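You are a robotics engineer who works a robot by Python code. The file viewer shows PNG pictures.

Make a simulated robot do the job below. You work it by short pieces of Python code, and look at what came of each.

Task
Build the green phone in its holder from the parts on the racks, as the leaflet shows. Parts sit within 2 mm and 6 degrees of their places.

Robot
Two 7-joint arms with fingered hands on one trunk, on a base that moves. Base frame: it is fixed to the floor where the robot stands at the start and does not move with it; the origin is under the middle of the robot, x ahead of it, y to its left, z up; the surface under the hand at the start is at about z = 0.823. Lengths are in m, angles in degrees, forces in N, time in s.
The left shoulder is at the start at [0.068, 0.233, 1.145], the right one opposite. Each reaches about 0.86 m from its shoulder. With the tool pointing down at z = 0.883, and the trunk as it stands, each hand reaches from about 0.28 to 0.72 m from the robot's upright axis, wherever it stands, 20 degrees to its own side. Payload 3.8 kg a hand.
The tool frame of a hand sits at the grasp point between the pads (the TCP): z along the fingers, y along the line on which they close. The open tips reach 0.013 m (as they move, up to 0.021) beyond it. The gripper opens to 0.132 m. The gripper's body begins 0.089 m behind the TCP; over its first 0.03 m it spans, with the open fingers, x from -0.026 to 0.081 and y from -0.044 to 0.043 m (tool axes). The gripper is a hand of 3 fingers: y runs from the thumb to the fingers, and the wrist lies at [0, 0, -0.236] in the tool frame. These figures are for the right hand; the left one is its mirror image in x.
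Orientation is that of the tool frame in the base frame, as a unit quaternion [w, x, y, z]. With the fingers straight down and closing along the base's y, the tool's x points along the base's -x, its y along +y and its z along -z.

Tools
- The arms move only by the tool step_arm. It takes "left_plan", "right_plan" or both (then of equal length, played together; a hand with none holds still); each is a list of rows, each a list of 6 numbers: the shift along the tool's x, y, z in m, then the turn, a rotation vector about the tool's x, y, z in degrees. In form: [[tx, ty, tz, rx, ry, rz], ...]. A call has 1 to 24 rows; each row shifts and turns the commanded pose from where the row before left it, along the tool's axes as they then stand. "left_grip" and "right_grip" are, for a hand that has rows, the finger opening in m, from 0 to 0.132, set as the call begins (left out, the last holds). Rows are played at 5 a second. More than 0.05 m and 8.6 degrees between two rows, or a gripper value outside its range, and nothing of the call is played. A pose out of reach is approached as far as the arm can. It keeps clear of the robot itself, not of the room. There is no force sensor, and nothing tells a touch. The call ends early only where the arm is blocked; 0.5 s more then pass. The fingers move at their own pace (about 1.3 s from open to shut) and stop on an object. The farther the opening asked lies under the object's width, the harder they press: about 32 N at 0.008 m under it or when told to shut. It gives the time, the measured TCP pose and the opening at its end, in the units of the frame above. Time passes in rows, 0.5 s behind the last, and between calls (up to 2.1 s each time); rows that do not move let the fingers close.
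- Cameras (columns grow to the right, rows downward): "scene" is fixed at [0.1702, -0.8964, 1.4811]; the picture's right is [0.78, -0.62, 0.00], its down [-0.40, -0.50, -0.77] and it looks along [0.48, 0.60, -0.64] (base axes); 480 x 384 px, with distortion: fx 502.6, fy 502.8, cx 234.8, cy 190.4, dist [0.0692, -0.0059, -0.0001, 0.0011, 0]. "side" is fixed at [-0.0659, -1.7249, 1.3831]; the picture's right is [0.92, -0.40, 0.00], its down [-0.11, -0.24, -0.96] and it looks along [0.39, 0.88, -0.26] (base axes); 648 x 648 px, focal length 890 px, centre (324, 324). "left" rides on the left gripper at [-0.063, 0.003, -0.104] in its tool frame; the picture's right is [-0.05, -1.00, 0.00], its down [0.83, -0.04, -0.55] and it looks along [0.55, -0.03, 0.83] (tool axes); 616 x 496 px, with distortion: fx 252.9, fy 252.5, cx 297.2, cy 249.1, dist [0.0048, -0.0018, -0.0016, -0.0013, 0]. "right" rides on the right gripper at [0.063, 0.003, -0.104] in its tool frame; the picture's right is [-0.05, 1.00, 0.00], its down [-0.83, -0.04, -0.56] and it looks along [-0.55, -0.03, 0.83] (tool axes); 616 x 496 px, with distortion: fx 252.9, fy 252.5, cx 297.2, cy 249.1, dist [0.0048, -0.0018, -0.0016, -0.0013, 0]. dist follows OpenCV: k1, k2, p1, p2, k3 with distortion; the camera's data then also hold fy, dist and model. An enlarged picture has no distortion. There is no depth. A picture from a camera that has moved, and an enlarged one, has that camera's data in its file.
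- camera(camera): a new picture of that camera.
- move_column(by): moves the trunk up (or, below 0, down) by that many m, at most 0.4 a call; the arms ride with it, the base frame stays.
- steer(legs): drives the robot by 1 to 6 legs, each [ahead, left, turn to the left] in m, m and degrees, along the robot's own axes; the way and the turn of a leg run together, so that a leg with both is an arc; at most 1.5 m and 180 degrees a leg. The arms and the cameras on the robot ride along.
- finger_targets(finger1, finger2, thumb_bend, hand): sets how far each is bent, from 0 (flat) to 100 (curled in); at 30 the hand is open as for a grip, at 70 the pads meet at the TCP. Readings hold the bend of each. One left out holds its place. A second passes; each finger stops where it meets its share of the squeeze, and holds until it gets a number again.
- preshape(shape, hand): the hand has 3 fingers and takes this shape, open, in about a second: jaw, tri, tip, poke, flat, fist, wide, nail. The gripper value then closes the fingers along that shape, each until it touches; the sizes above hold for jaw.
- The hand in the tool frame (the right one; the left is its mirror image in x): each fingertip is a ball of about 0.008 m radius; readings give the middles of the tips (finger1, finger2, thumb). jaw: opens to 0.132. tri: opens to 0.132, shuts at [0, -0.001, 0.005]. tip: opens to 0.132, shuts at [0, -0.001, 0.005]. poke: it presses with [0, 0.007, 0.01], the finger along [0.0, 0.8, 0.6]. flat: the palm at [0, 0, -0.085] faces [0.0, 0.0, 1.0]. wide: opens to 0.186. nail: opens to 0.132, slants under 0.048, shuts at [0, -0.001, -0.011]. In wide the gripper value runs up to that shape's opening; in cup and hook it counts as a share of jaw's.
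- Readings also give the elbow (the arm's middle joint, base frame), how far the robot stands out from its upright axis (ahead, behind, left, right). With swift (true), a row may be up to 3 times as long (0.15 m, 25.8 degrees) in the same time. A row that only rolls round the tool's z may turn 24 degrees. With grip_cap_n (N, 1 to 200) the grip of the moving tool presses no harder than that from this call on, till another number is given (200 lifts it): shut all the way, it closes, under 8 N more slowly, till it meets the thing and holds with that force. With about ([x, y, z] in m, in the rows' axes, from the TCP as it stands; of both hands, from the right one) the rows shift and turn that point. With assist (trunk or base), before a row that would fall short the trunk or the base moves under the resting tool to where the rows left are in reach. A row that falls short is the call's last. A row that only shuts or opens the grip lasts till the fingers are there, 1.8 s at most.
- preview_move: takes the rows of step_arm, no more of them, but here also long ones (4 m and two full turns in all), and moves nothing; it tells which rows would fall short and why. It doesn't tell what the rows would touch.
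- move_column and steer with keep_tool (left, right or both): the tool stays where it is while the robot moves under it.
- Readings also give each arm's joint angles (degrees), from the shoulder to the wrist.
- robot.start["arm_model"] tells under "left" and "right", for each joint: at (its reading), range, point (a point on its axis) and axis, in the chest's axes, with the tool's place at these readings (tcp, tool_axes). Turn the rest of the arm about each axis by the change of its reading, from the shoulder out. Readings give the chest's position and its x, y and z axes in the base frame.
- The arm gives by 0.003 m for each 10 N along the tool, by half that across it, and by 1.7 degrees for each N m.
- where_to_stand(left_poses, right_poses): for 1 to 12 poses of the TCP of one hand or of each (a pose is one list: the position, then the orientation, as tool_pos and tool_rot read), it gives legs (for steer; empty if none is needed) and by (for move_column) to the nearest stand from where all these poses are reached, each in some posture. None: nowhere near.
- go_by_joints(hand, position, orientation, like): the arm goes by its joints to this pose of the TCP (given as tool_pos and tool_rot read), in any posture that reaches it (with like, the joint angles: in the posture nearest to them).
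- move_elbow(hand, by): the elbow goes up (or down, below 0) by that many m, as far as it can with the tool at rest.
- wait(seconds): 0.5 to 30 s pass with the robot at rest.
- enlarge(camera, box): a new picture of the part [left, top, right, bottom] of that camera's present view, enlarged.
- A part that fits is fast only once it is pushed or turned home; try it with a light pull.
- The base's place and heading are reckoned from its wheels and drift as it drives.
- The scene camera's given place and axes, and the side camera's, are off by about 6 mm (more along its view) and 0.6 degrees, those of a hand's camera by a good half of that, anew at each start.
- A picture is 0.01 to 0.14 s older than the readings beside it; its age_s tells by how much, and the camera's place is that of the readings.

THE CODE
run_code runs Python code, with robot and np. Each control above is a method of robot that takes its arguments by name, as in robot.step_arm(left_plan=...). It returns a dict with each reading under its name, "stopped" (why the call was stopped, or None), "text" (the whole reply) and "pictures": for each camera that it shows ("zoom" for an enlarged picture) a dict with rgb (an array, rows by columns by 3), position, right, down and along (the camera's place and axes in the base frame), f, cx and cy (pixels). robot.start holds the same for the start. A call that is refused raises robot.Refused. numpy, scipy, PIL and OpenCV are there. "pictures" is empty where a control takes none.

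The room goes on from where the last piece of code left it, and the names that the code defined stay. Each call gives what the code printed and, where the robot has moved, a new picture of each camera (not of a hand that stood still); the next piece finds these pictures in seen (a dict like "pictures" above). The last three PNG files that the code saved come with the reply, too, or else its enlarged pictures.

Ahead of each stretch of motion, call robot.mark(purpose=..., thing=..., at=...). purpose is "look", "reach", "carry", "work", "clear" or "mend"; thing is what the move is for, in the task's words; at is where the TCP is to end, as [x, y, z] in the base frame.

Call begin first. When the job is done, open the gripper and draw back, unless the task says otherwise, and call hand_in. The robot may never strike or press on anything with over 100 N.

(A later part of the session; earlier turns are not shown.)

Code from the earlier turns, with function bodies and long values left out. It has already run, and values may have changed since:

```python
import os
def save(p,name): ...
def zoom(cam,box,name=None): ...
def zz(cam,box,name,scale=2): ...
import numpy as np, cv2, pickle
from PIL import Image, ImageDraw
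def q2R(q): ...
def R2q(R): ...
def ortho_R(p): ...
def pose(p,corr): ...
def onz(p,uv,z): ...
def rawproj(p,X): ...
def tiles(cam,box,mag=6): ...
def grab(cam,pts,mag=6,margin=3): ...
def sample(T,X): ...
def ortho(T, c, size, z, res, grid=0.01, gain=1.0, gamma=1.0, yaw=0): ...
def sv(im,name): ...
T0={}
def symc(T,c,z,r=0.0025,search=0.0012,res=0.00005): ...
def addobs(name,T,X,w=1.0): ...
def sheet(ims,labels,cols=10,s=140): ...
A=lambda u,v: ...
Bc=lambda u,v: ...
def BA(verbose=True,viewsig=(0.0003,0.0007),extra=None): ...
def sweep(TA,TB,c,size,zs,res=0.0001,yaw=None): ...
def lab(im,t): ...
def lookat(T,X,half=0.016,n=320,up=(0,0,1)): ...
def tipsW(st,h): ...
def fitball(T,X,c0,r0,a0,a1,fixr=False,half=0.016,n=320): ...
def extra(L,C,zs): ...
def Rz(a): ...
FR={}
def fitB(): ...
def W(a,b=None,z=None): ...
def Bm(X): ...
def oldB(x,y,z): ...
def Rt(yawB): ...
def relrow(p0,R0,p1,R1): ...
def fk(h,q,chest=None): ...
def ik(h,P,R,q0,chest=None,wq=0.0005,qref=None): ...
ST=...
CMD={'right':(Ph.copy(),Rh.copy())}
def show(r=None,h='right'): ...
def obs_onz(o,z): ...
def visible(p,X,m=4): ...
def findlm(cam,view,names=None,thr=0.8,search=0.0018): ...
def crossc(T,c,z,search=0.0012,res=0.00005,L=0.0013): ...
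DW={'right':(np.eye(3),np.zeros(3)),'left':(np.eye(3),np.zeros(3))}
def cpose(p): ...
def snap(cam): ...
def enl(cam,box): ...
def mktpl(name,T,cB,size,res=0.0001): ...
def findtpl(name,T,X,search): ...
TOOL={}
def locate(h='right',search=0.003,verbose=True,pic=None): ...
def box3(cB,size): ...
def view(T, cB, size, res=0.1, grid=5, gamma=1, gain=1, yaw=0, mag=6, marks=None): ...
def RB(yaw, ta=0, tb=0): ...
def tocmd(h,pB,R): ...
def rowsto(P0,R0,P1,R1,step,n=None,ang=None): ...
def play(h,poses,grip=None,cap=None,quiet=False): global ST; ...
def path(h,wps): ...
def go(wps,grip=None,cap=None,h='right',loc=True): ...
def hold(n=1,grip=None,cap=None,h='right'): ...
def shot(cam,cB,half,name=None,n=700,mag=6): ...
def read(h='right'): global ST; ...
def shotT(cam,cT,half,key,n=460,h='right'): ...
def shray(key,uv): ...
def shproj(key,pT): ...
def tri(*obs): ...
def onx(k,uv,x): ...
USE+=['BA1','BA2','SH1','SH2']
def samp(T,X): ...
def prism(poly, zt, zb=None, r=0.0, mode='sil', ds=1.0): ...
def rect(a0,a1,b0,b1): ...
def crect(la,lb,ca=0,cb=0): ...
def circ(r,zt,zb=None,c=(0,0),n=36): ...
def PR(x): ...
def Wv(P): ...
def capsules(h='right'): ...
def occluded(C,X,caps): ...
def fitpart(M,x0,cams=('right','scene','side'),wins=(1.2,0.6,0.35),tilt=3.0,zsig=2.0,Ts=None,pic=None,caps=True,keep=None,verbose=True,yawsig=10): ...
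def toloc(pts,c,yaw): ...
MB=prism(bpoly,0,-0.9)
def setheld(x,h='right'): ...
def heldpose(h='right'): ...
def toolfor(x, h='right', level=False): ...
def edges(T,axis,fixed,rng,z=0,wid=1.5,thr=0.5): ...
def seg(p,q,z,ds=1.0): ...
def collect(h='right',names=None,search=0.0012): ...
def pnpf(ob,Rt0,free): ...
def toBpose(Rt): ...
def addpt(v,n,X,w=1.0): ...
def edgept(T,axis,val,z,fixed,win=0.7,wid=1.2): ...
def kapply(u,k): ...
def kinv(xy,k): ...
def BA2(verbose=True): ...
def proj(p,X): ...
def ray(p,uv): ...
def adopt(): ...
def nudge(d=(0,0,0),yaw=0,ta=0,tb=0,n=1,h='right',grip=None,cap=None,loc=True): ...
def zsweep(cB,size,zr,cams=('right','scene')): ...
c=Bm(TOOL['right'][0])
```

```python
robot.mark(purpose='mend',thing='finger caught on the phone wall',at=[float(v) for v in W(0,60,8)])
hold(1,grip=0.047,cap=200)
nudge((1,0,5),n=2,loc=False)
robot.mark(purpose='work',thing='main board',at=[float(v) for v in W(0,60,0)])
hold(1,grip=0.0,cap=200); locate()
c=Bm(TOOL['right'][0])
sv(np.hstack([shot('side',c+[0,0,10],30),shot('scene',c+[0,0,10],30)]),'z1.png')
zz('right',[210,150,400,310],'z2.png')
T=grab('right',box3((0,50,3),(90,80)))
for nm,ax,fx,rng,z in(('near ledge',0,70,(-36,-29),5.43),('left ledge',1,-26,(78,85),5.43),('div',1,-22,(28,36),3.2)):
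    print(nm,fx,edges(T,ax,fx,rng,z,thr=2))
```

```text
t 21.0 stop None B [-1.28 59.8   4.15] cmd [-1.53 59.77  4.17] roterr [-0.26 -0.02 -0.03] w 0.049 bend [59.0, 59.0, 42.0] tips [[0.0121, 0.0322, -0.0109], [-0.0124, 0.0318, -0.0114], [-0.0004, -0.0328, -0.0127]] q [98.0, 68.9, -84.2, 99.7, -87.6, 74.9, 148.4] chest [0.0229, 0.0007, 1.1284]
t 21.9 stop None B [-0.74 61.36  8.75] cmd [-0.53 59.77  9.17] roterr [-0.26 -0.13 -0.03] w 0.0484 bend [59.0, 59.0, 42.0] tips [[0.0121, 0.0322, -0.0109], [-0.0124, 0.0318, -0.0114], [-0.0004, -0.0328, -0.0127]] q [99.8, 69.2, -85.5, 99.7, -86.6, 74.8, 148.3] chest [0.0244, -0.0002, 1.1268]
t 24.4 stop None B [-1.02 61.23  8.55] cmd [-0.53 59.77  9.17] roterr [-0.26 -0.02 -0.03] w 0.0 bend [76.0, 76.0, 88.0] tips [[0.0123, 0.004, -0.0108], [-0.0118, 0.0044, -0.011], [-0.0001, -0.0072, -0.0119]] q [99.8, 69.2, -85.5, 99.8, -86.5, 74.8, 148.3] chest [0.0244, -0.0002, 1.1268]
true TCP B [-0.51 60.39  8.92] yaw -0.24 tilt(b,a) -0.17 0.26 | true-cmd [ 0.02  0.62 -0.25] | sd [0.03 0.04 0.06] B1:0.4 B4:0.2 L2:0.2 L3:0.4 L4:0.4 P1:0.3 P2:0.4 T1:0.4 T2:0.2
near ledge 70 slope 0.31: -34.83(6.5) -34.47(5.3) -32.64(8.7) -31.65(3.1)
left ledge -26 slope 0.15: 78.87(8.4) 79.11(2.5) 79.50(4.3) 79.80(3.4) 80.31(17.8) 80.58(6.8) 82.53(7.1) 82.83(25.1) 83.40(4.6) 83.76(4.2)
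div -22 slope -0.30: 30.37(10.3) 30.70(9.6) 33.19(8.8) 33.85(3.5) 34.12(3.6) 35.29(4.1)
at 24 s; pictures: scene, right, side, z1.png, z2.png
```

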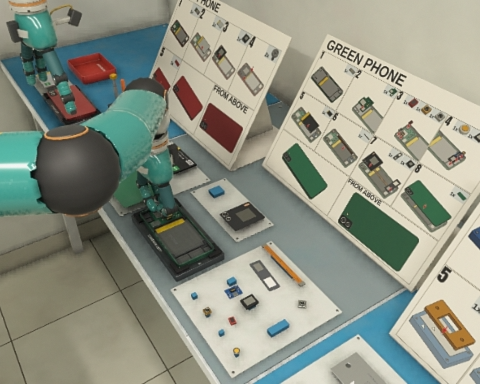

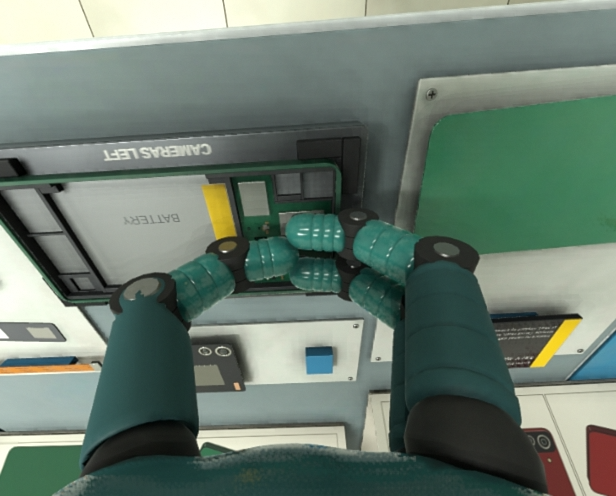

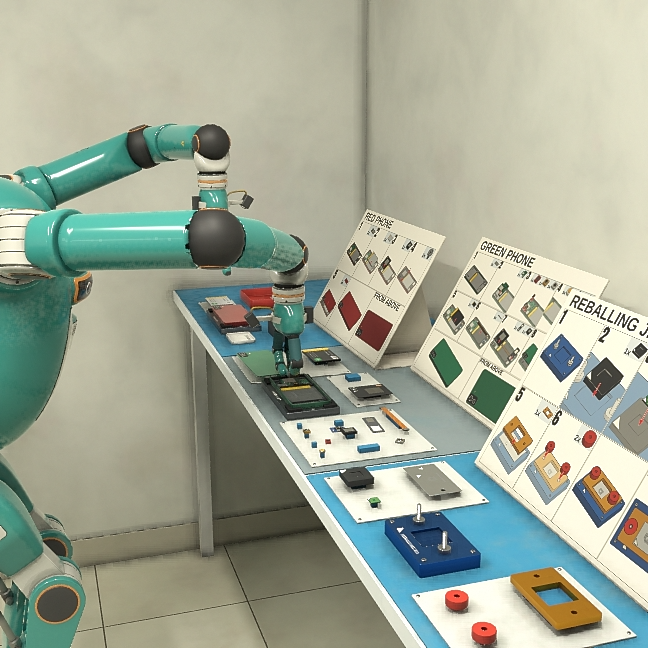

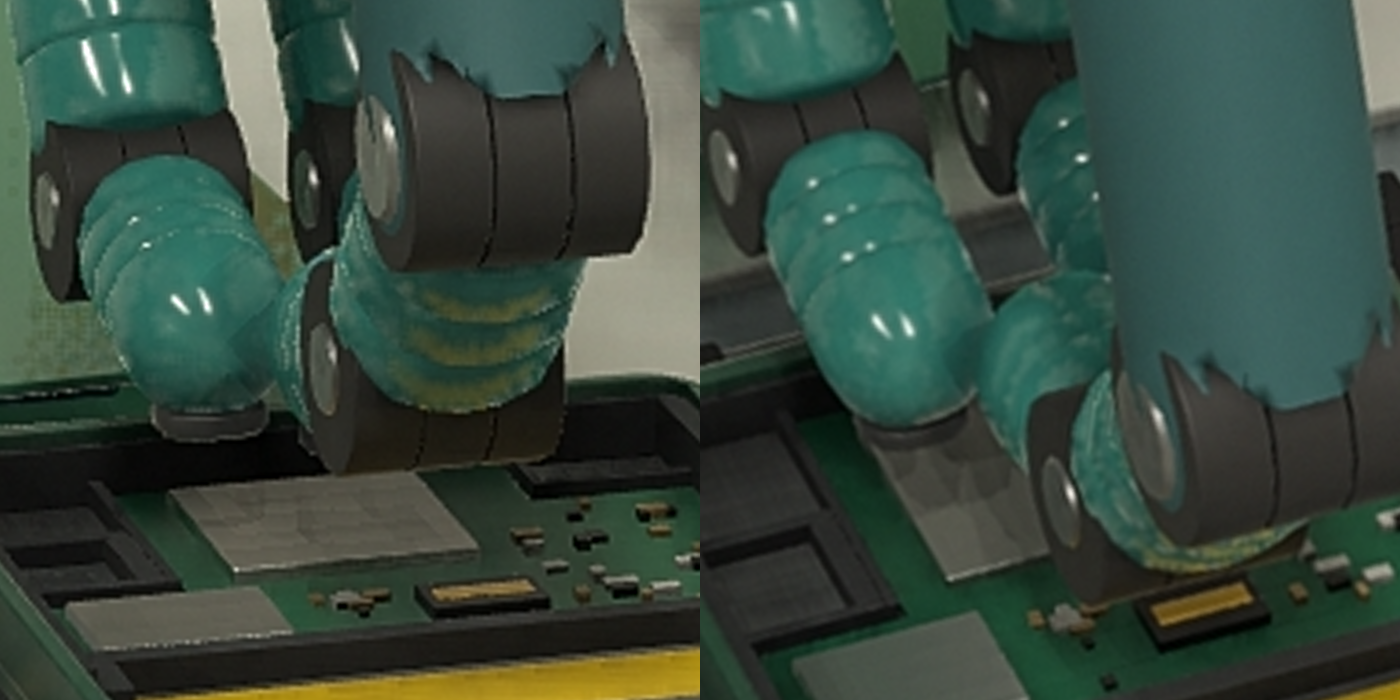

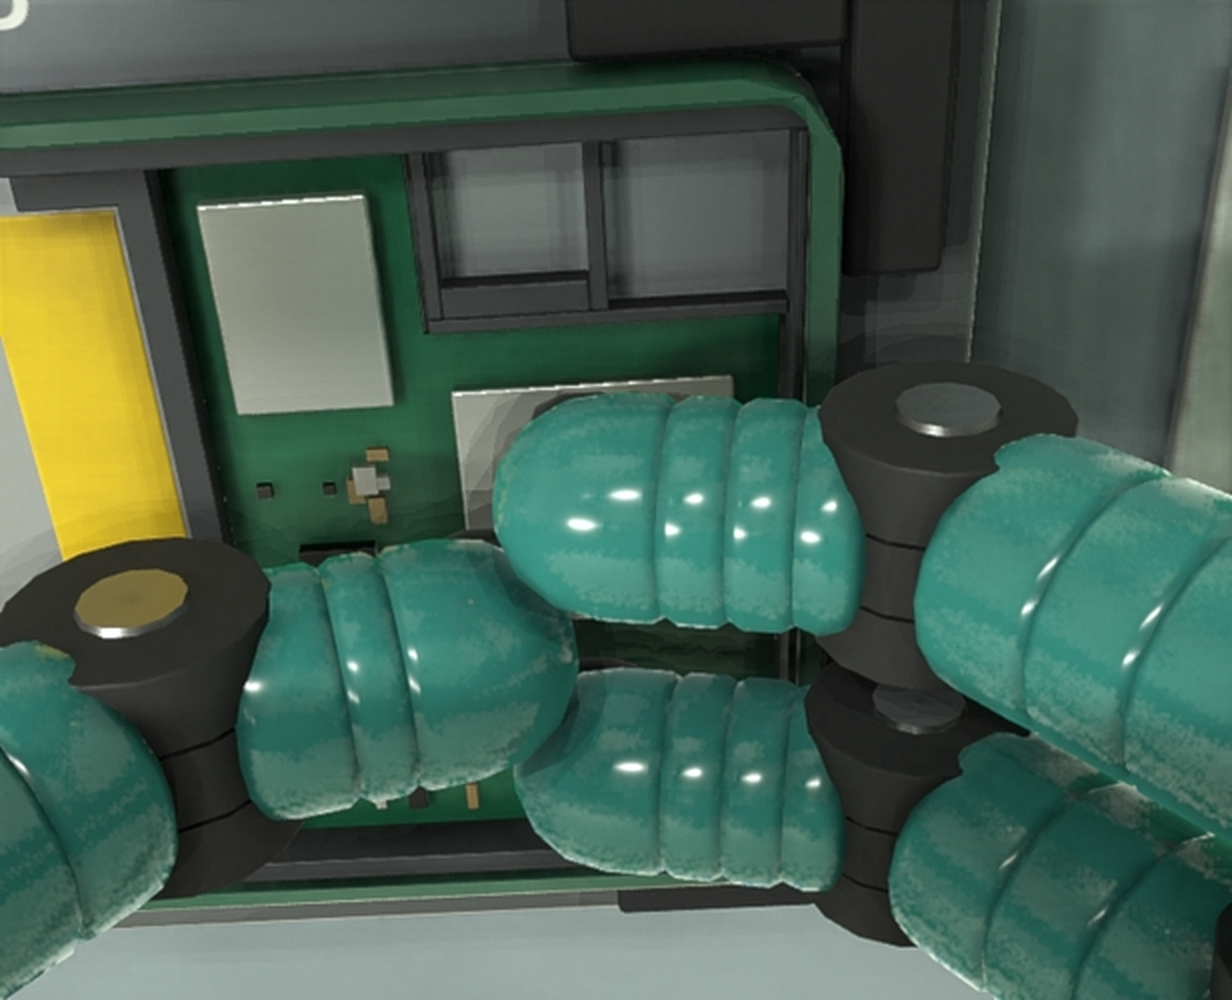

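```python
go([((0,53,2),0,5),((0,53,-3),0,2.5)])
c=Bm(TOOL['right'][0])
sv(np.hstack([shot('side',c+[0,0,10],30),shot('scene',c+[0,0,10],30)]),'z1.png')
```

```text
t 25.7 stop None B [-0.45 52.75 -2.15] cmd [-2.000e-02  5.238e+01 -2.750e+00] roterr [-0.28  0.02  0.22] w 0.0 bend [78.0, 78.0, 89.0] tips [[0.0116, 0.0011, -0.0127], [-0.0126, -0.0005, -0.0133], [-0.0003, -0.0025, -0.0142]] q [98.5, 69.2, -85.9, 99.0, -87.3, 74.0, 147.3] chest [0.0241, -0.0002, 1.1269]
true TCP B [ 0.42 52.55 -2.76] yaw -0.24 tilt(b,a) 0.04 0.01 | true-cmd [ 0.44  0.17 -0.01] | sd [0.03 0.03 0.05] B1:0.4 B4:0.2 L2:0.1 L4:0.2 P1:0.7 P2:0.4 T1:0.0 T2:0.1
at 29 s; pictures: scene, right, side, z1.png
```

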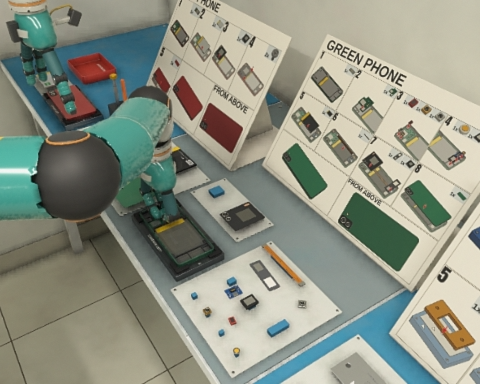

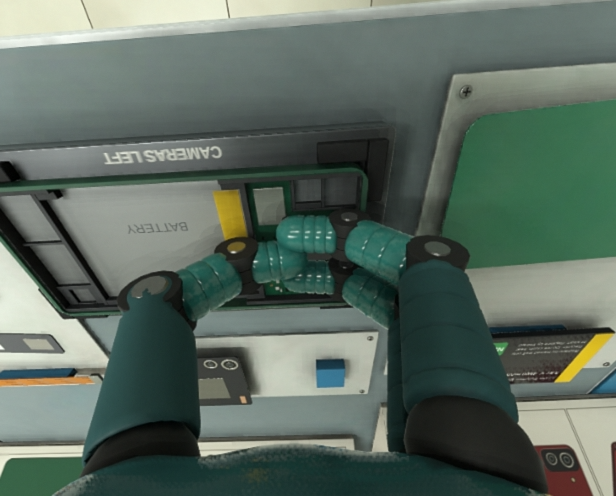

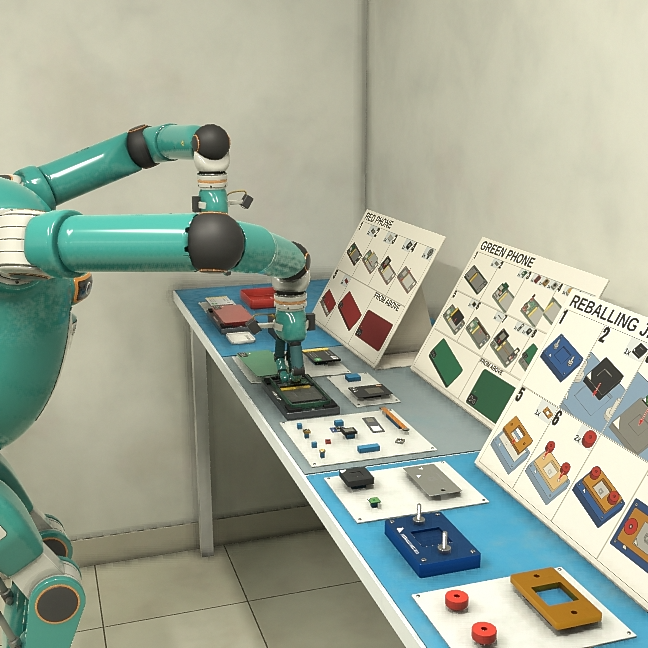

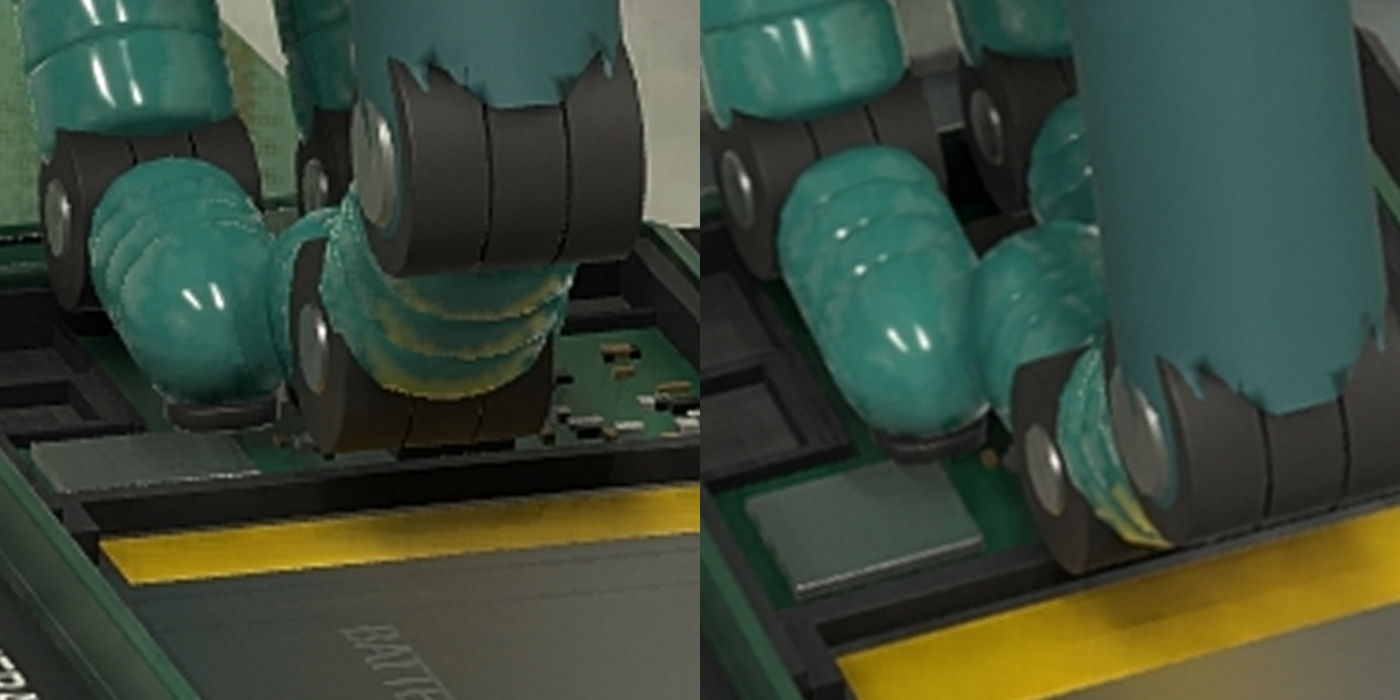

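```python
def tipB(i,h='right'):
    P,R=TOOL[h]; return Bm(P+R@np.array(ST[h+'_fingertips'][i]))
def tcp_for(ptB,ptT,R): return Bm(W(ptB)-R@(np.array(ptT)/1000.))
Rp=RB(0,ta=9)
pt=tcp_for((0,64,2.2+8.8+12),(0,-54,4),Rp); print(pt)
go([((0,56,22),0,13),(pt,Rp,13)],grip=0.09)
print(tipB(2),tipB(0))
c=tipB(2)
sv(np.hstack([shot('side',c+[0,0,10],40),shot('scene',c+[0,0,10],40)]),'z1.png')
```

```text
[-1.94802454e-14  1.16709433e+02  3.53982145e+01]
t 33.2 stop None B [ -1.02 115.62  35.45] cmd [ -0.44 116.54  35.41] roterr [ 0.09 -0.08  0.02] w 0.0886 bend [43.0, 43.0, 43.0] tips [[0.0114, 0.0528, 0.0046], [-0.0115, 0.0528, 0.005], [-0.0001, -0.0544, 0.0038]] q [100.0, 66.8, -80.7, 99.2, -81.9, 72.5, 148.9] chest [0.0245, -0.0001, 1.1268]
true TCP B [  0.54 116.97  34.79] yaw 0.26 tilt(b,a) -0.05 8.56 | true-cmd [ 0.97  0.43 -0.62] | sd [0.04 0.05 0.05] S3:0.6 B1:0.3 B4:0.6 L1:0.2 L2:1.0 L3:0.2 H2:4.9 C1:0.4 C2:0.2 T1:0.8 BA2:1.5
[ 0.8866821  63.73865604 22.93179308] [-11.09392868 169.81228996  38.08366264]
at 33 s; pictures: scene, right, side, z1.png
```

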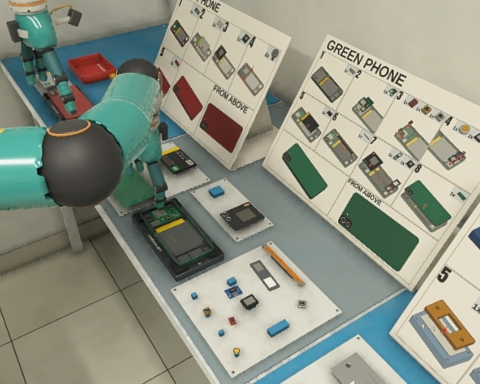

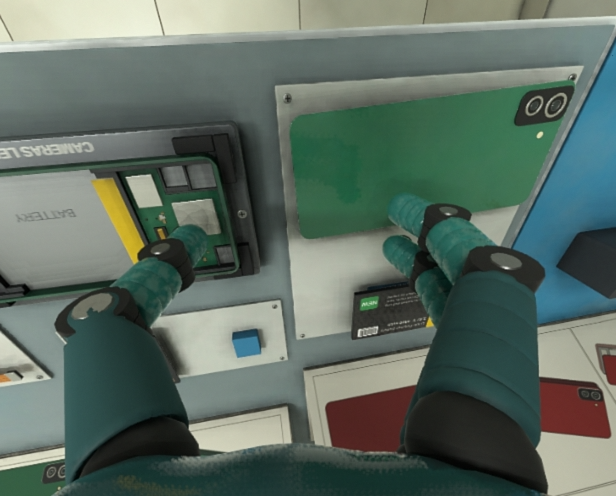

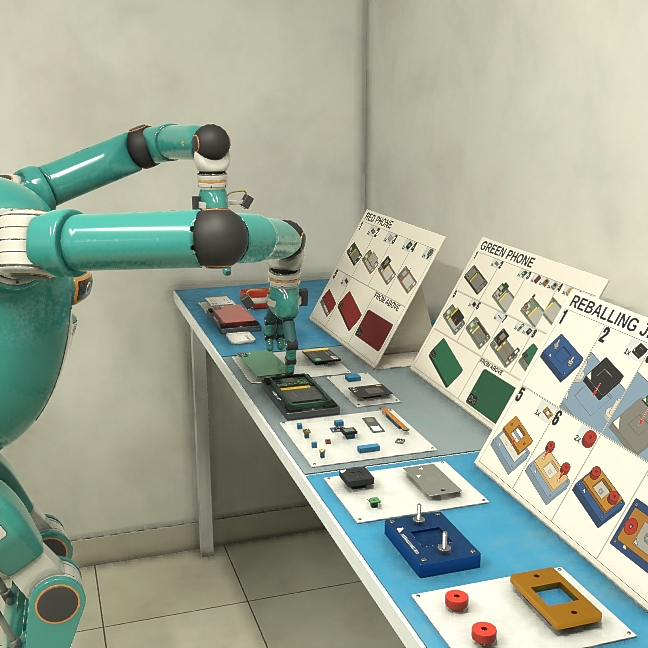

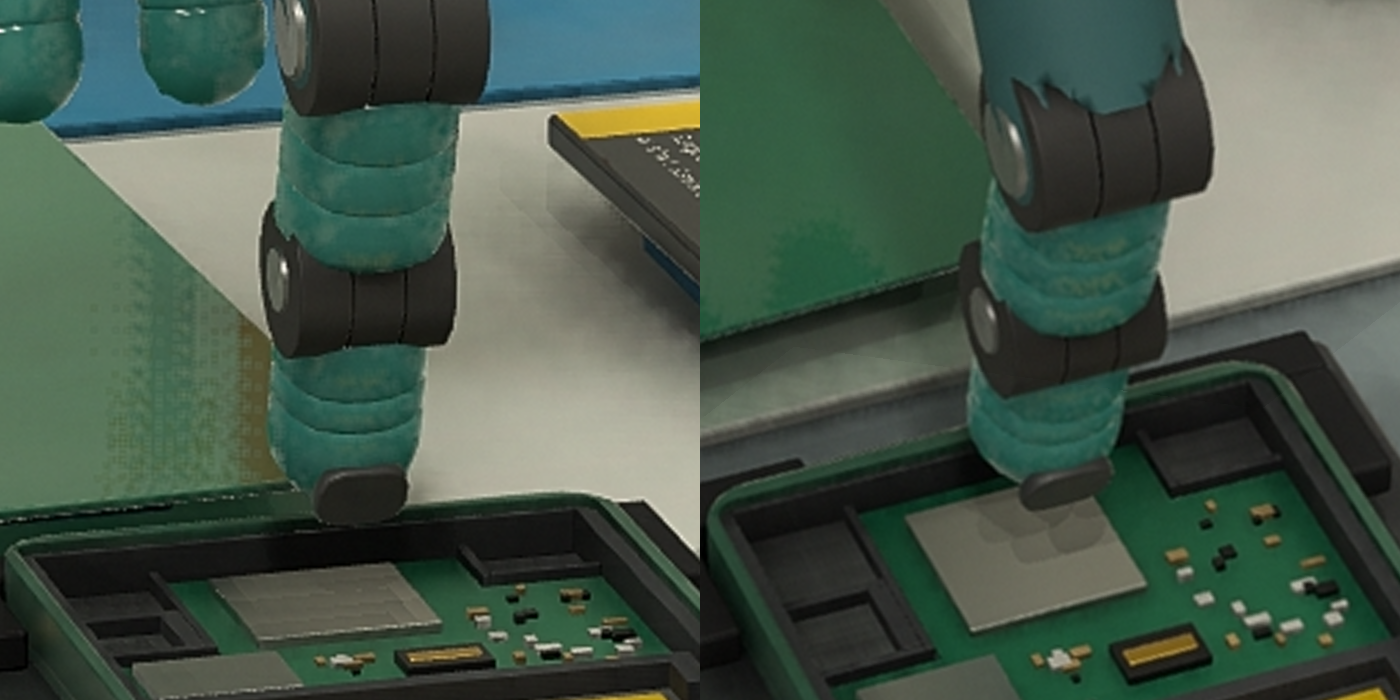

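```python
USE.remove('H2')
DW0=DW['right']
P,R=CMD['right']
play('right',rowsto(P,R,P+[0,0,-0.010],R,0.005)+rowsto(P+[0,0,-0.010],R,P+[0,0,-0.0156],R,0.002)); locate()
print(tipB(2))
c=tipB(2)
sv(np.hstack([shot('side',c+[0,0,10],40),shot('scene',c+[0,0,10],40)]),'z1.png')
```

```text
t 34.7 stop None B [ -0.32 117.61  23.05] cmd [ -0.44 116.54  19.81] roterr [ 0.77 -0.22 -0.11] w 0.0885 bend [43.0, 43.0, 43.0] tips [[0.0114, 0.0528, 0.0046], [-0.0115, 0.0528, 0.005], [-0.0001, -0.0544, 0.0038]] q [99.1, 65.9, -81.2, 98.8, -83.3, 71.7, 149.3] chest [0.0239, -0.0, 1.1269]
true TCP B [  1.27 118.76  20.73] yaw 0.13 tilt(b,a) -0.09 6.62 | true-cmd [1.7  2.22 0.93] | sd [0.11 0.08 0.2 ] L2:0.8 C2:0.4 T1:0.5
[ 1.4941738  65.16097225 10.68561757]
at 35 s; pictures: scene, right, side, z1.png
```

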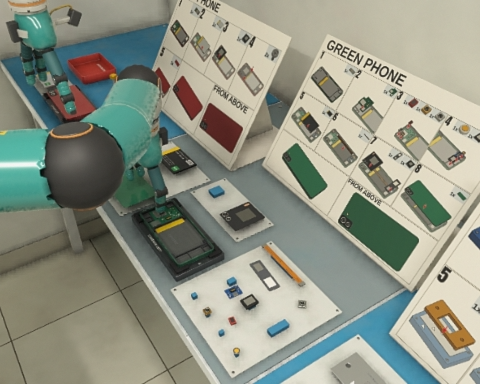

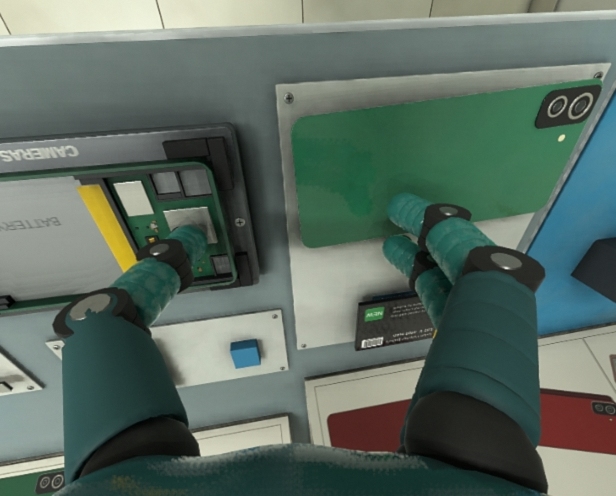

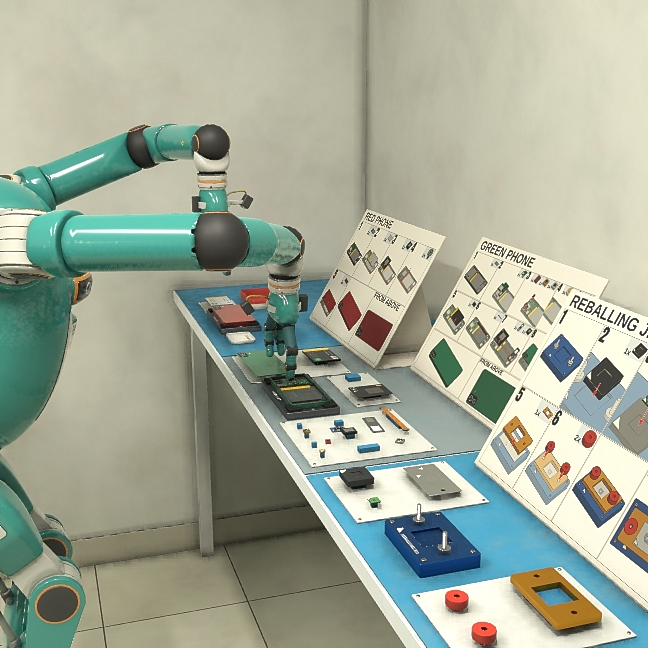

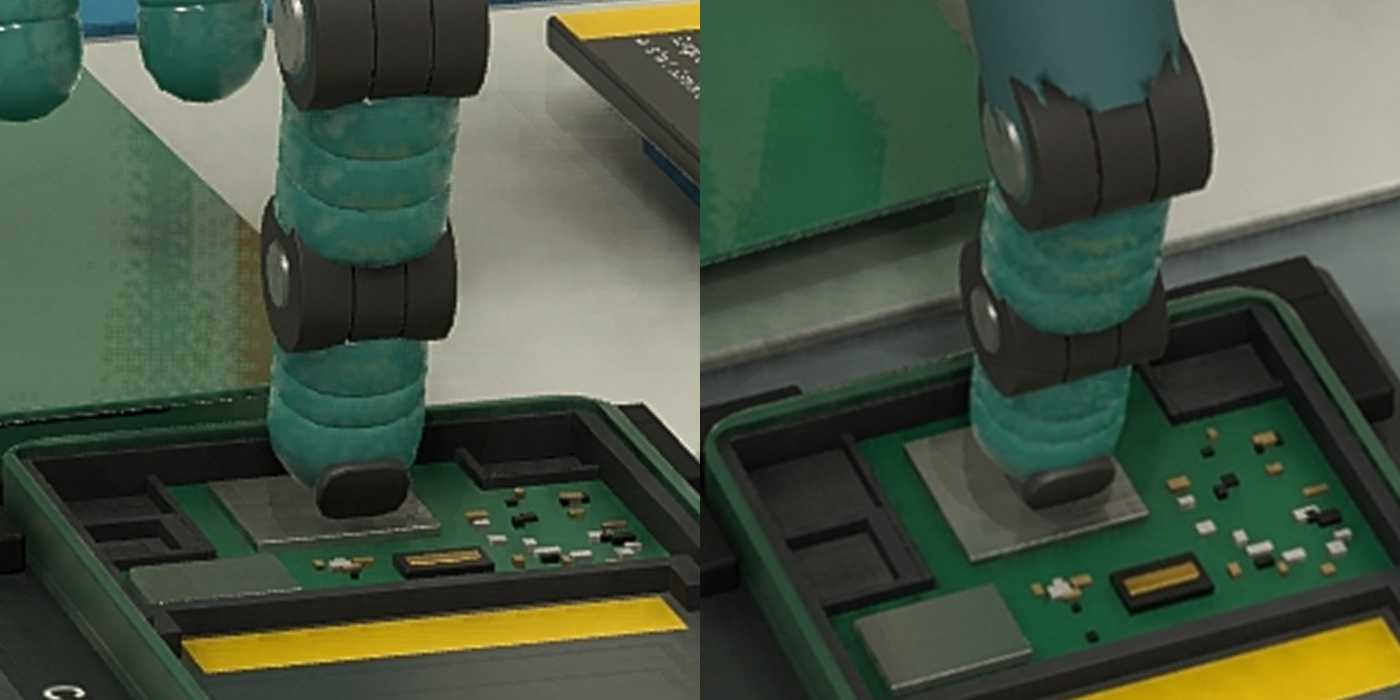

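```python
DW['right']=DW0
TS0={'right':T0['right'],'scene':T0['scene'],'side':T0['side']}
sv(view(T0['right'],(40,-196,-4.2),(220,200),0.17,grid=10),'z1.png')
def dims(M,x,Ts):
    # mean outward leftover per edge direction
    out={}
    for c,T in Ts.items():
        C=Bm(cpose(T[0])[1]); R=PR(x); N=np.c_[M[:,4:6],np.zeros(len(M))]@R.T; Xt=M[:,:3]@R.T+x[:3]; face=((C-Xt)*N).sum(1)>0
        X=np.c_[M[:,:2],np.where(face,M[:,3],M[:,2])]@R.T+x[:3]; s=np.arange(-.6,.6,.02)
        col=np.sqrt(np.maximum(samp(T,Wv(X[:,None]+s[None,:,None]*N[:,None])),0)*255); g=np.nan_to_num(np.linalg.norm(np.gradient(col,axis=1),axis=2)); d=s[g.argmax(1)]
        key=[(round(m[4]),round(m[5]),round(abs(m[:2]@m[4:6]),2)) for m in M]
        out[c]={k:round(float(np.median([v for v,kk in zip(d,key) if kk==k])),2) for k in dict.fromkeys(key)}
    for c,v in out.items(): print('   ',c,v)
MODEL={}
MODEL['red']=np.vstack([prism(crect(12.2,9.0),0,-3.4,r=0.3,ds=0.5),prism(crect(9.0,5.8),0.02,ds=0.5)])
MODEL['gold']=np.vstack([prism(crect(10.5,10.5),0,-4,r=0.3,ds=0.5),circ(3.55,0.9),circ(2.75,0.9)])
MODEL['silv']=np.vstack([prism(crect(12.9,12.9),0,-4,r=0.3,ds=0.5),circ(4.4,0.9),circ(3.4,0.9)])
MODEL['mot']=np.vstack([circ(4.8,0,-3.4),circ(3.35,0.02)])
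MODEL['spk']=np.vstack([prism(crect(23.4,19.7),0,-4.5,r=0.8,ds=0.7),prism(crect(16.1,12.1),0.02,ds=0.7)])
MODEL['sub']=prism(crect(25.3,19.7),0,-0.8,r=1.5,ds=0.7)
POSE={}
for n,x0 in dict(red=(-14.2,-211.6,-9.7,77),gold=(-40.2,-180.6,-0.2,0),silv=(97.8,-246,-9.2,48),mot=(-40.1,-264.8,-0.85,0),spk=(22.2,-202.4,0.3,0),sub=(20,-163.5,-12.4,-3.5)).items():
    print(n); POSE[n]=fitpart(MODEL[n],x0,Ts=TS0,caps=False,tilt=0.05,wins=(1.5,0.8,0.4,0.3),pic='f_%s.png'%n,yawsig=10 if n!='mot' else 0.01)
    if n!='mot': dims(MODEL[n][:(len(MODEL[n])-72) if n in('gold','silv') else None],POSE[n],TS0)
ims=[np.array(Image.open('f_%s.png'%n).resize((700,233))) for n in POSE]
sv(np.vstack([np.hstack(ims[i:i+2]) for i in(0,2,4)]),'z2.png'); sv(np.array(Image.open('z1.png')),'z3.png')
for n in POSE: os.remove('f_%s.png'%n)
```

```text
red
part a,b,z [ -13.46 -211.58   -9.78] yaw 77.65 tilt(a,b) 0.00 0.00 sd [0.04 0.06 0.09 0.55 0.03 0.03] [('right', 116, 0.06), ('scene', 116, 0.062), ('side', 116, 0.087)]
    right {(0, -1, np.float64(4.5)): -0.2, (1, 0, np.float64(6.1)): 0.05, (0, 1, np.float64(4.5)): -0.07, (-1, 0, np.float64(6.1)): -0.01, (0, -1, np.float64(2.9)): 0.0, (1, 0, np.float64(4.5)): 0.0, (0, 1, np.float64(2.9)): -0.12, (-1, 0, np.float64(4.5)): -0.1}
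    scene {(0, -1, np.float64(4.5)): -0.17, (1, 0, np.float64(6.1)): -0.12, (0, 1, np.float64(4.5)): -0.03, (-1, 0, np.float64(6.1)): 0.09, (0, -1, np.float64(2.9)): -0.06, (1, 0, np.float64(4.5)): 0.06, (0, 1, np.float64(2.9)): -0.06, (-1, 0, np.float64(4.5)): -0.28}
    side {(0, -1, np.float64(4.5)): -0.1, (1, 0, np.float64(6.1)): -0.33, (0, 1, np.float64(4.5)): -0.17, (-1, 0, np.float64(6.1)): 0.14, (0, -1, np.float64(2.9)): 0.02, (1, 0, np.float64(4.5)): 0.16, (0, 1, np.float64(2.9)): -0.12, (-1, 0, np.float64(4.5)): -0.6}
gold
part a,b,z [ -40.15 -180.62   -0.45] yaw -0.03 tilt(a,b) -0.00 0.00 sd [0.04 0.04 0.06 0.76 0.03 0.03] [('right', 140, 0.045), ('scene', 140, 0.079), ('side', 140, 0.118)]
    right {(0, -1, np.float64(5.25)): -0.04, (1, 0, np.float64(5.25)): -0.14, (0, 1, np.float64(5.25)): 0.04, (-1, 0, np.float64(5.25)): 0.16}
    scene {(0, -1, np.float64(5.25)): 0.04, (1, 0, np.float64(5.25)): -0.22, (0, 1, np.float64(5.25)): -0.18, (-1, 0, np.float64(5.25)): -0.02}
    side {(0, -1, np.float64(5.25)): 0.32, (1, 0, np.float64(5.25)): -0.18, (0, 1, np.float64(5.25)): -0.24, (-1, 0, np.float64(5.25)): -0.26}
silv
part a,b,z [  97.87 -245.95   -9.47] yaw 49.51 tilt(a,b) -0.00 0.00 sd [0.05 0.05 0.06 0.62 0.03 0.03] [('right', 159, 0.12), ('scene', 160, 0.076), ('side', 159, 0.118)]
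    right {(0, -1, np.float64(6.45)): -0.06, (1, 0, np.float64(6.45)): -0.14, (0, 1, np.float64(6.45)): 0.3, (-1, 0, np.float64(6.45)): 0.04}
    scene {(0, -1, np.float64(6.45)): 0.02, (1, 0, np.float64(6.45)): -0.15, (0, 1, np.float64(6.45)): 0.05, (-1, 0, np.float64(6.45)): -0.22}
    side {(0, -1, np.float64(6.45)): -0.05, (1, 0, np.float64(6.45)): -0.13, (0, 1, np.float64(6.45)): -0.23, (-1, 0, np.float64(6.45)): -0.28}
mot
part a,b,z [ -40.1  -264.8    -1.02] yaw 0.00 tilt(a,b) 0.00 -0.00 sd [0.05 0.06 0.07 0.01 0.03 0.03] [('right', 72, 0.082), ('scene', 72, 0.091), ('side', 70, 0.091)]
spk
part a,b,z [  21.75 -201.93    0.26] yaw -0.08 tilt(a,b) -0.01 -0.00 sd [0.06 0.04 0.06 0.39 0.04 0.03] [('right', 137, 0.078), ('scene', 144, 0.104), ('side', 135, 0.141)]
    right {(0, -1, np.float64(9.85)): -0.26, (1, 0, np.float64(11.7)): 0.07, (0, 1, np.float64(9.85)): -0.24, (-1, 0, np.float64(11.7)): -0.6, (0, -1, np.float64(6.05)): 0.16, (1, 0, np.float64(8.05)): 0.02, (0, 1, np.float64(6.05)): 0.1, (-1, 0, np.float64(8.05)): 0.34}
    scene {(0, -1, np.float64(9.85)): -0.36, (1, 0, np.float64(11.7)): 0.01, (0, 1, np.float64(9.85)): -0.46, (-1, 0, np.float64(11.7)): -0.6, (0, -1, np.float64(6.05)): 0.06, (1, 0, np.float64(8.05)): -0.02, (0, 1, np.float64(6.05)): 0.14, (-1, 0, np.float64(8.05)): 0.08}
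    side {(0, -1, np.float64(9.85)): -0.18, (1, 0, np.float64(11.7)): 0.2, (0, 1, np.float64(9.85)): -0.6, (-1, 0, np.float64(11.7)): 0.54, (0, -1, np.float64(6.05)): 0.24, (1, 0, np.float64(8.05)): 0.34, (0, 1, np.float64(6.05)): 0.52, (-1, 0, np.float64(8.05)): 0.1}
sub
part a,b,z [  19.87 -163.57  -12.68] yaw -4.37 tilt(a,b) 0.00 0.01 sd [0.06 0.06 0.07 0.32 0.03 0.04] [('right', 104, 0.084), ('scene', 104, 0.044), ('side', 86, 0.065)]
    right {(0, -1, np.float64(9.85)): -0.02, (1, 0, np.float64(12.65)): -0.21, (0, 1, np.float64(9.85)): -0.04, (-1, 0, np.float64(12.65)): -0.19}
    scene {(0, -1, np.float64(9.85)): 0.04, (1, 0, np.float64(12.65)): -0.18, (0, 1, np.float64(9.85)): 0.0, (-1, 0, np.float64(12.65)): -0.11}
    side {(0, -1, np.float64(9.85)): -0.16, (1, 0, np.float64(12.65)): -0.14, (0, 1, np.float64(9.85)): -0.14, (-1, 0, np.float64(12.65)): -0.23}
at 35 s; pictures: z1.png, z2.png, z3.png
```

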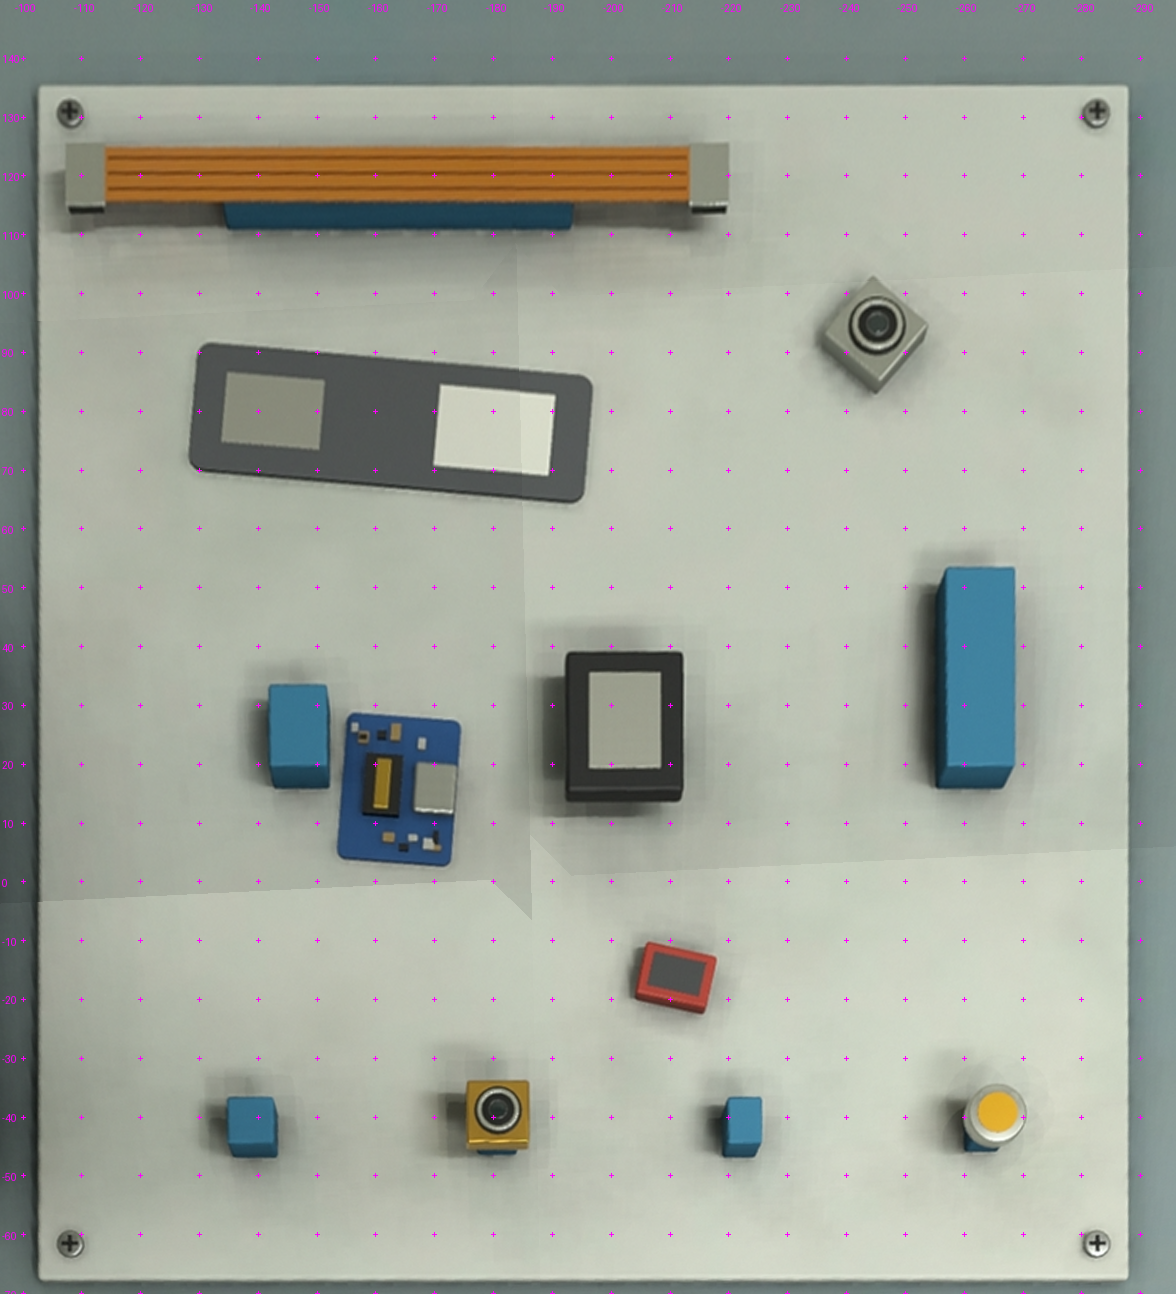

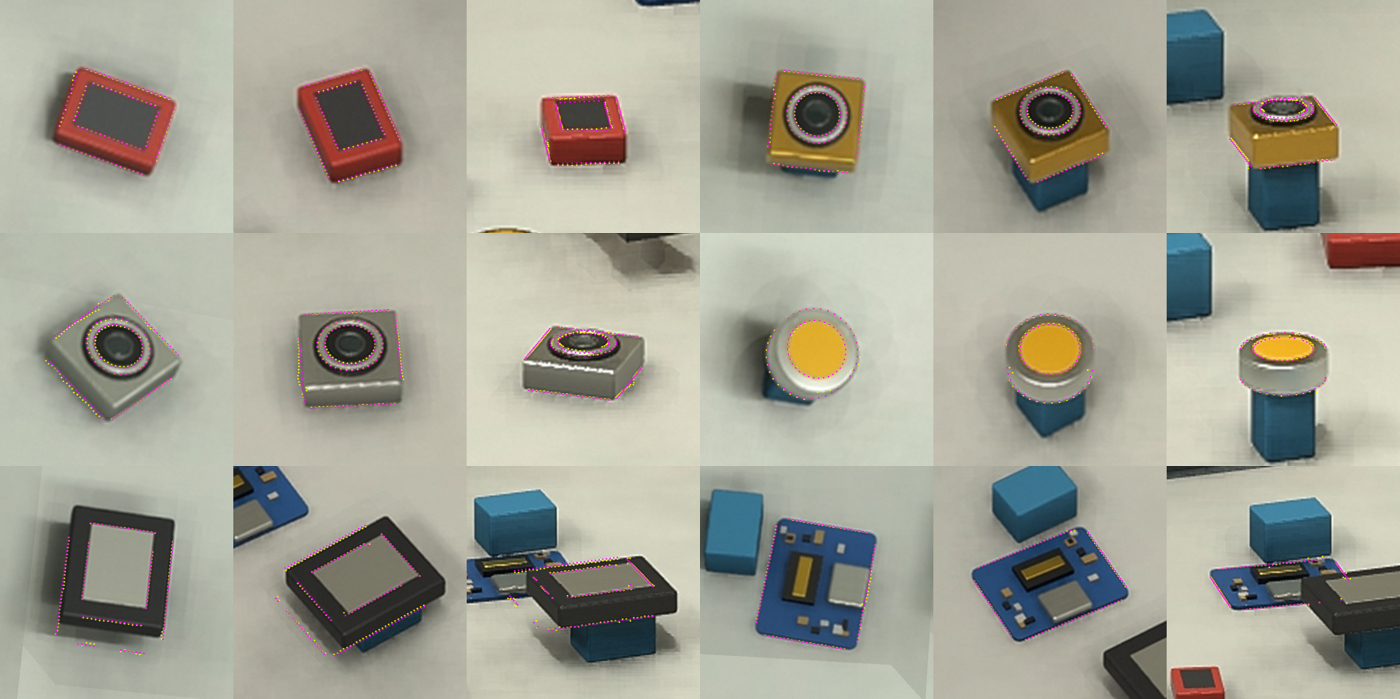

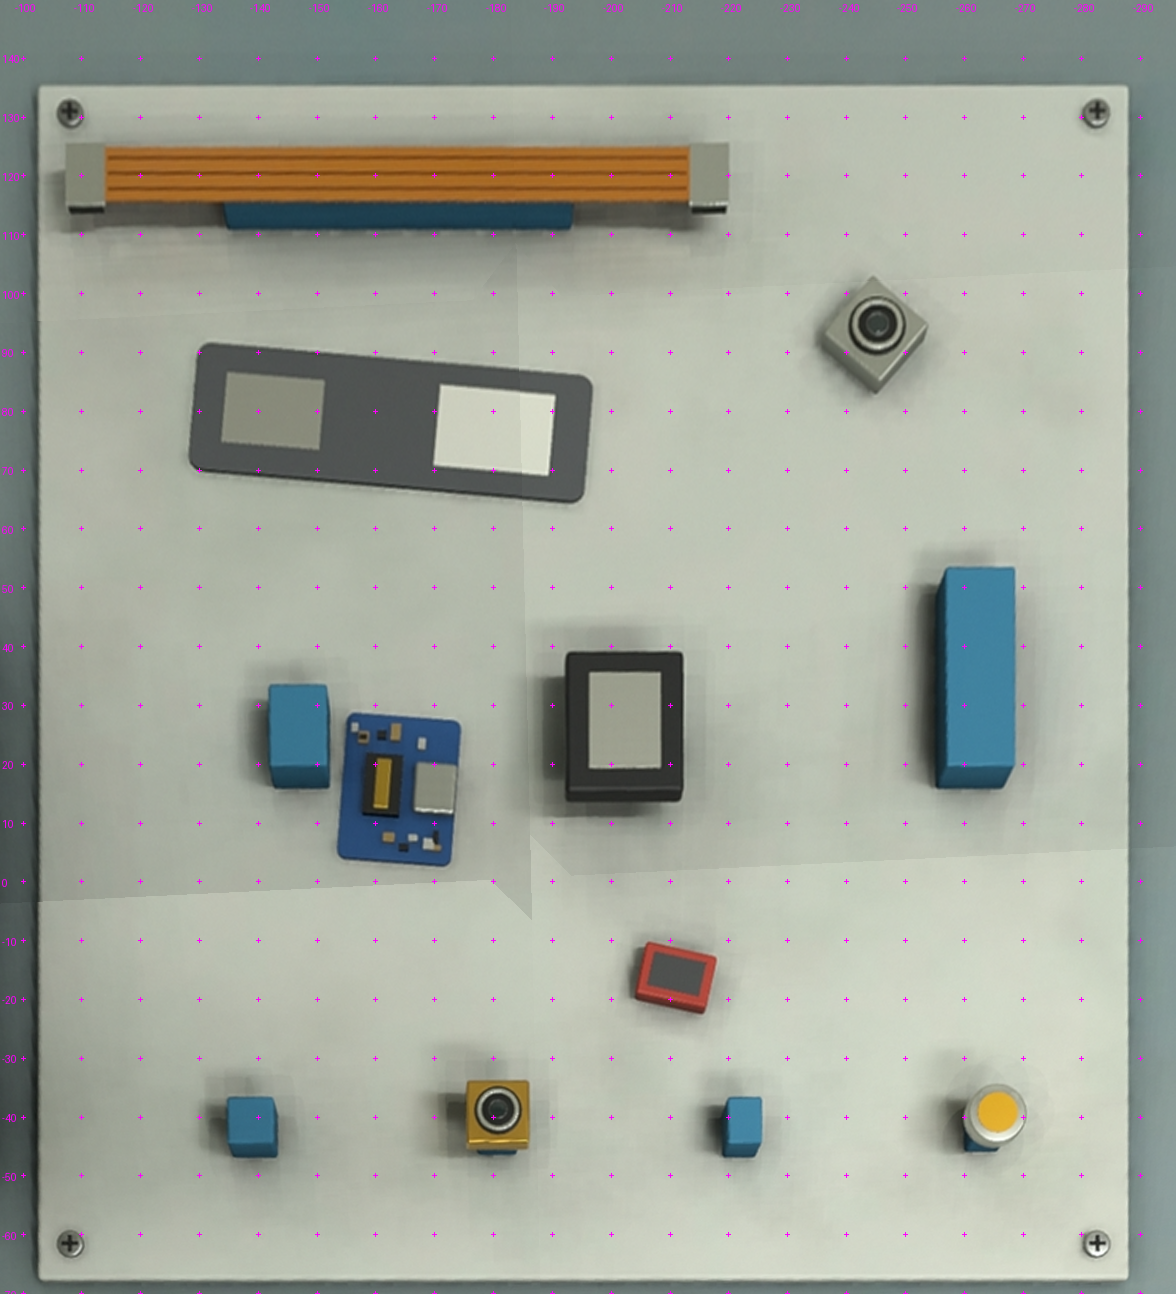

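```python
MODEL['red']=np.vstack([prism(crect(12.15,8.85),0,-3.4,r=0.3,ds=0.5),prism(crect(8.9,5.7),0.02,ds=0.5)])
POSE['spk']=fitpart(MODEL['spk'],(25.5,-202,0.2,0),Ts=TS0,caps=False,tilt=0.05,wins=(1.5,0.8,0.4,0.3)); dims(MODEL['spk'],POSE['spk'],{'right':TS0['right']})
OBST=dict(postsub=(19.7,33.5,-151.8,-141.8,-4.3),spk=(13.9,37.2,-212,-192,0.3),postplate=(19.5,53.5,-268.5,-257,-4.3),postsilv=(-44,-36.5,-142.5,-135,-4.3),gold=(-45.4,-34.9,-185.9,-175.4,0.5),postred=(-44,-36.5,-225.5,-220,-4.3),mot=(-45,-35.3,-269.6,-260,-1),flex=(115.5,125.5,-220,-107,-3.7),sub=(7,33,-174,-153,-10.5))
def wid2y(w):
    dy=np.sqrt((w+17)**2-144); c=-1.5+min(1,w/40)*0.9
    return c+dy/2,c-dy/2
def handpts(w):
    yf,yt=wid2y(w); pts=[]
    def sph(c,r):
        u=np.array([[np.cos(a)*np.cos(e),np.sin(a)*np.cos(e),np.sin(e)] for e in np.radians([-20,0,20,40,60,75,89]) for a in np.radians(np.arange(0,360,20))]); return c+r*u
    for x,y,z,s,r,dd,rk,hw in((12,yf,-11,1,7.9,(20.8,-9),9.2,8.2),(-12,yf,-11,1,7.9,(20.8,-9),9.2,8.2),(0,yt,-12,-1,8.8,(20.4,-6.2),10.4,9.8)):
        t=np.array([x,y,z]); d=t+[0,s*dd[0],dd[1]]; p=d+[0,s*10,-32]
        for k in np.linspace(0,1,6): pts.append(sph(t+(d-t)*k,r))
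        for k in np.linspace(.2,1,4): pts.append(sph(d+(p-d)*k,r+1))
        pts.append(np.array([d+[xx,rk*np.cos(a),rk*np.sin(a)] for xx in np.linspace(-hw,hw,7) for a in np.radians(np.arange(0,181,10))]))
        e=4.2 if s>0 else 5.5; nw=4.7 if s>0 else 5.4
        pts.append(np.array([[x+xx,y-s*(e-k*0.92),-2.3-k*0.39] for xx in np.linspace(-nw,nw,7) for k in np.linspace(0,7,8)]))
    return np.vstack(pts)
def clearance(pB,R,w,obst,skip=()):
    P=np.array(pB)+handpts(w)@(Rz(FR['yaw']).T@R).T; out={}
    for n,(a0,a1,b0,b1,zt) in obst.items():
        if n in skip: continue
        d=np.c_[np.maximum(a0-P[:,0],P[:,0]-a1),np.maximum(b0-P[:,1],P[:,1]-b1),P[:,2]-zt]
        s=np.linalg.norm(np.maximum(d,0),axis=1)+np.minimum(d.max(1),0)
        if s.min()<6: out[n]=round(float(s.min()),1)
    return out
def grasp(x,yaw,pT):
    R=RB(yaw); return tcp_for(x[:3],pT,R),R
x=POSE['red']
for nm,yaw,pT in(('f1',x[3]-16,(6.3,-0.8,-4)),('f2',x[3]+16,(-6.3,-0.8,-4)),('f1 flipped',x[3]-16+180,(6.3,-0.8,-4)),('f1 long',x[3]-90-12,(6.3,-0.8,-4))):
    pB,R=grasp(x,yaw,pT); print(nm,round(yaw),np.round(pB,1),clearance(pB,R,13,OBST),clearance(pB,R,5,OBST))
sv(np.zeros((8,8,3),np.uint8),'z1.png')
```

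```text
part a,b,z [  25.31 -201.94    0.26] yaw 0.15 tilt(a,b) -0.01 0.01 sd [0.05 0.04 0.06 0.31 0.04 0.04] [('right', 178, 0.089), ('scene', 178, 0.1), ('side', 177, 0.176)]
    right {(0, -1, np.float64(9.85)): -0.2, (1, 0, np.float64(11.7)): -0.39, (0, 1, np.float64(9.85)): -0.24, (-1, 0, np.float64(11.7)): -0.25, (0, -1, np.float64(6.05)): 0.18, (1, 0, np.float64(8.05)): 0.2, (0, 1, np.float64(6.05)): 0.12, (-1, 0, np.float64(8.05)): 0.22}
f1 62 [ -11.2 -205.7  -13.8] {'spk': -2.0, 'gold': -2.9, 'postred': 5.4} {'spk': -2.3, 'gold': -1.8, 'postred': 5.8}
f2 94 [ -13.9 -217.9  -13.8] {'spk': -6.1, 'postred': 0.2} {'spk': -5.7, 'postred': 1.3}
f1 flipped 242 [ -15.7 -217.5  -13.8] {'spk': 0.0, 'gold': 4.0, 'postred': 4.3} {'spk': -0.9, 'gold': 4.0, 'postred': 4.4}
f1 long -24 [  -7.4 -213.5  -13.8] {'spk': -4.3} {'spk': -3.3}
at 35 s; pictures: z1.png
```

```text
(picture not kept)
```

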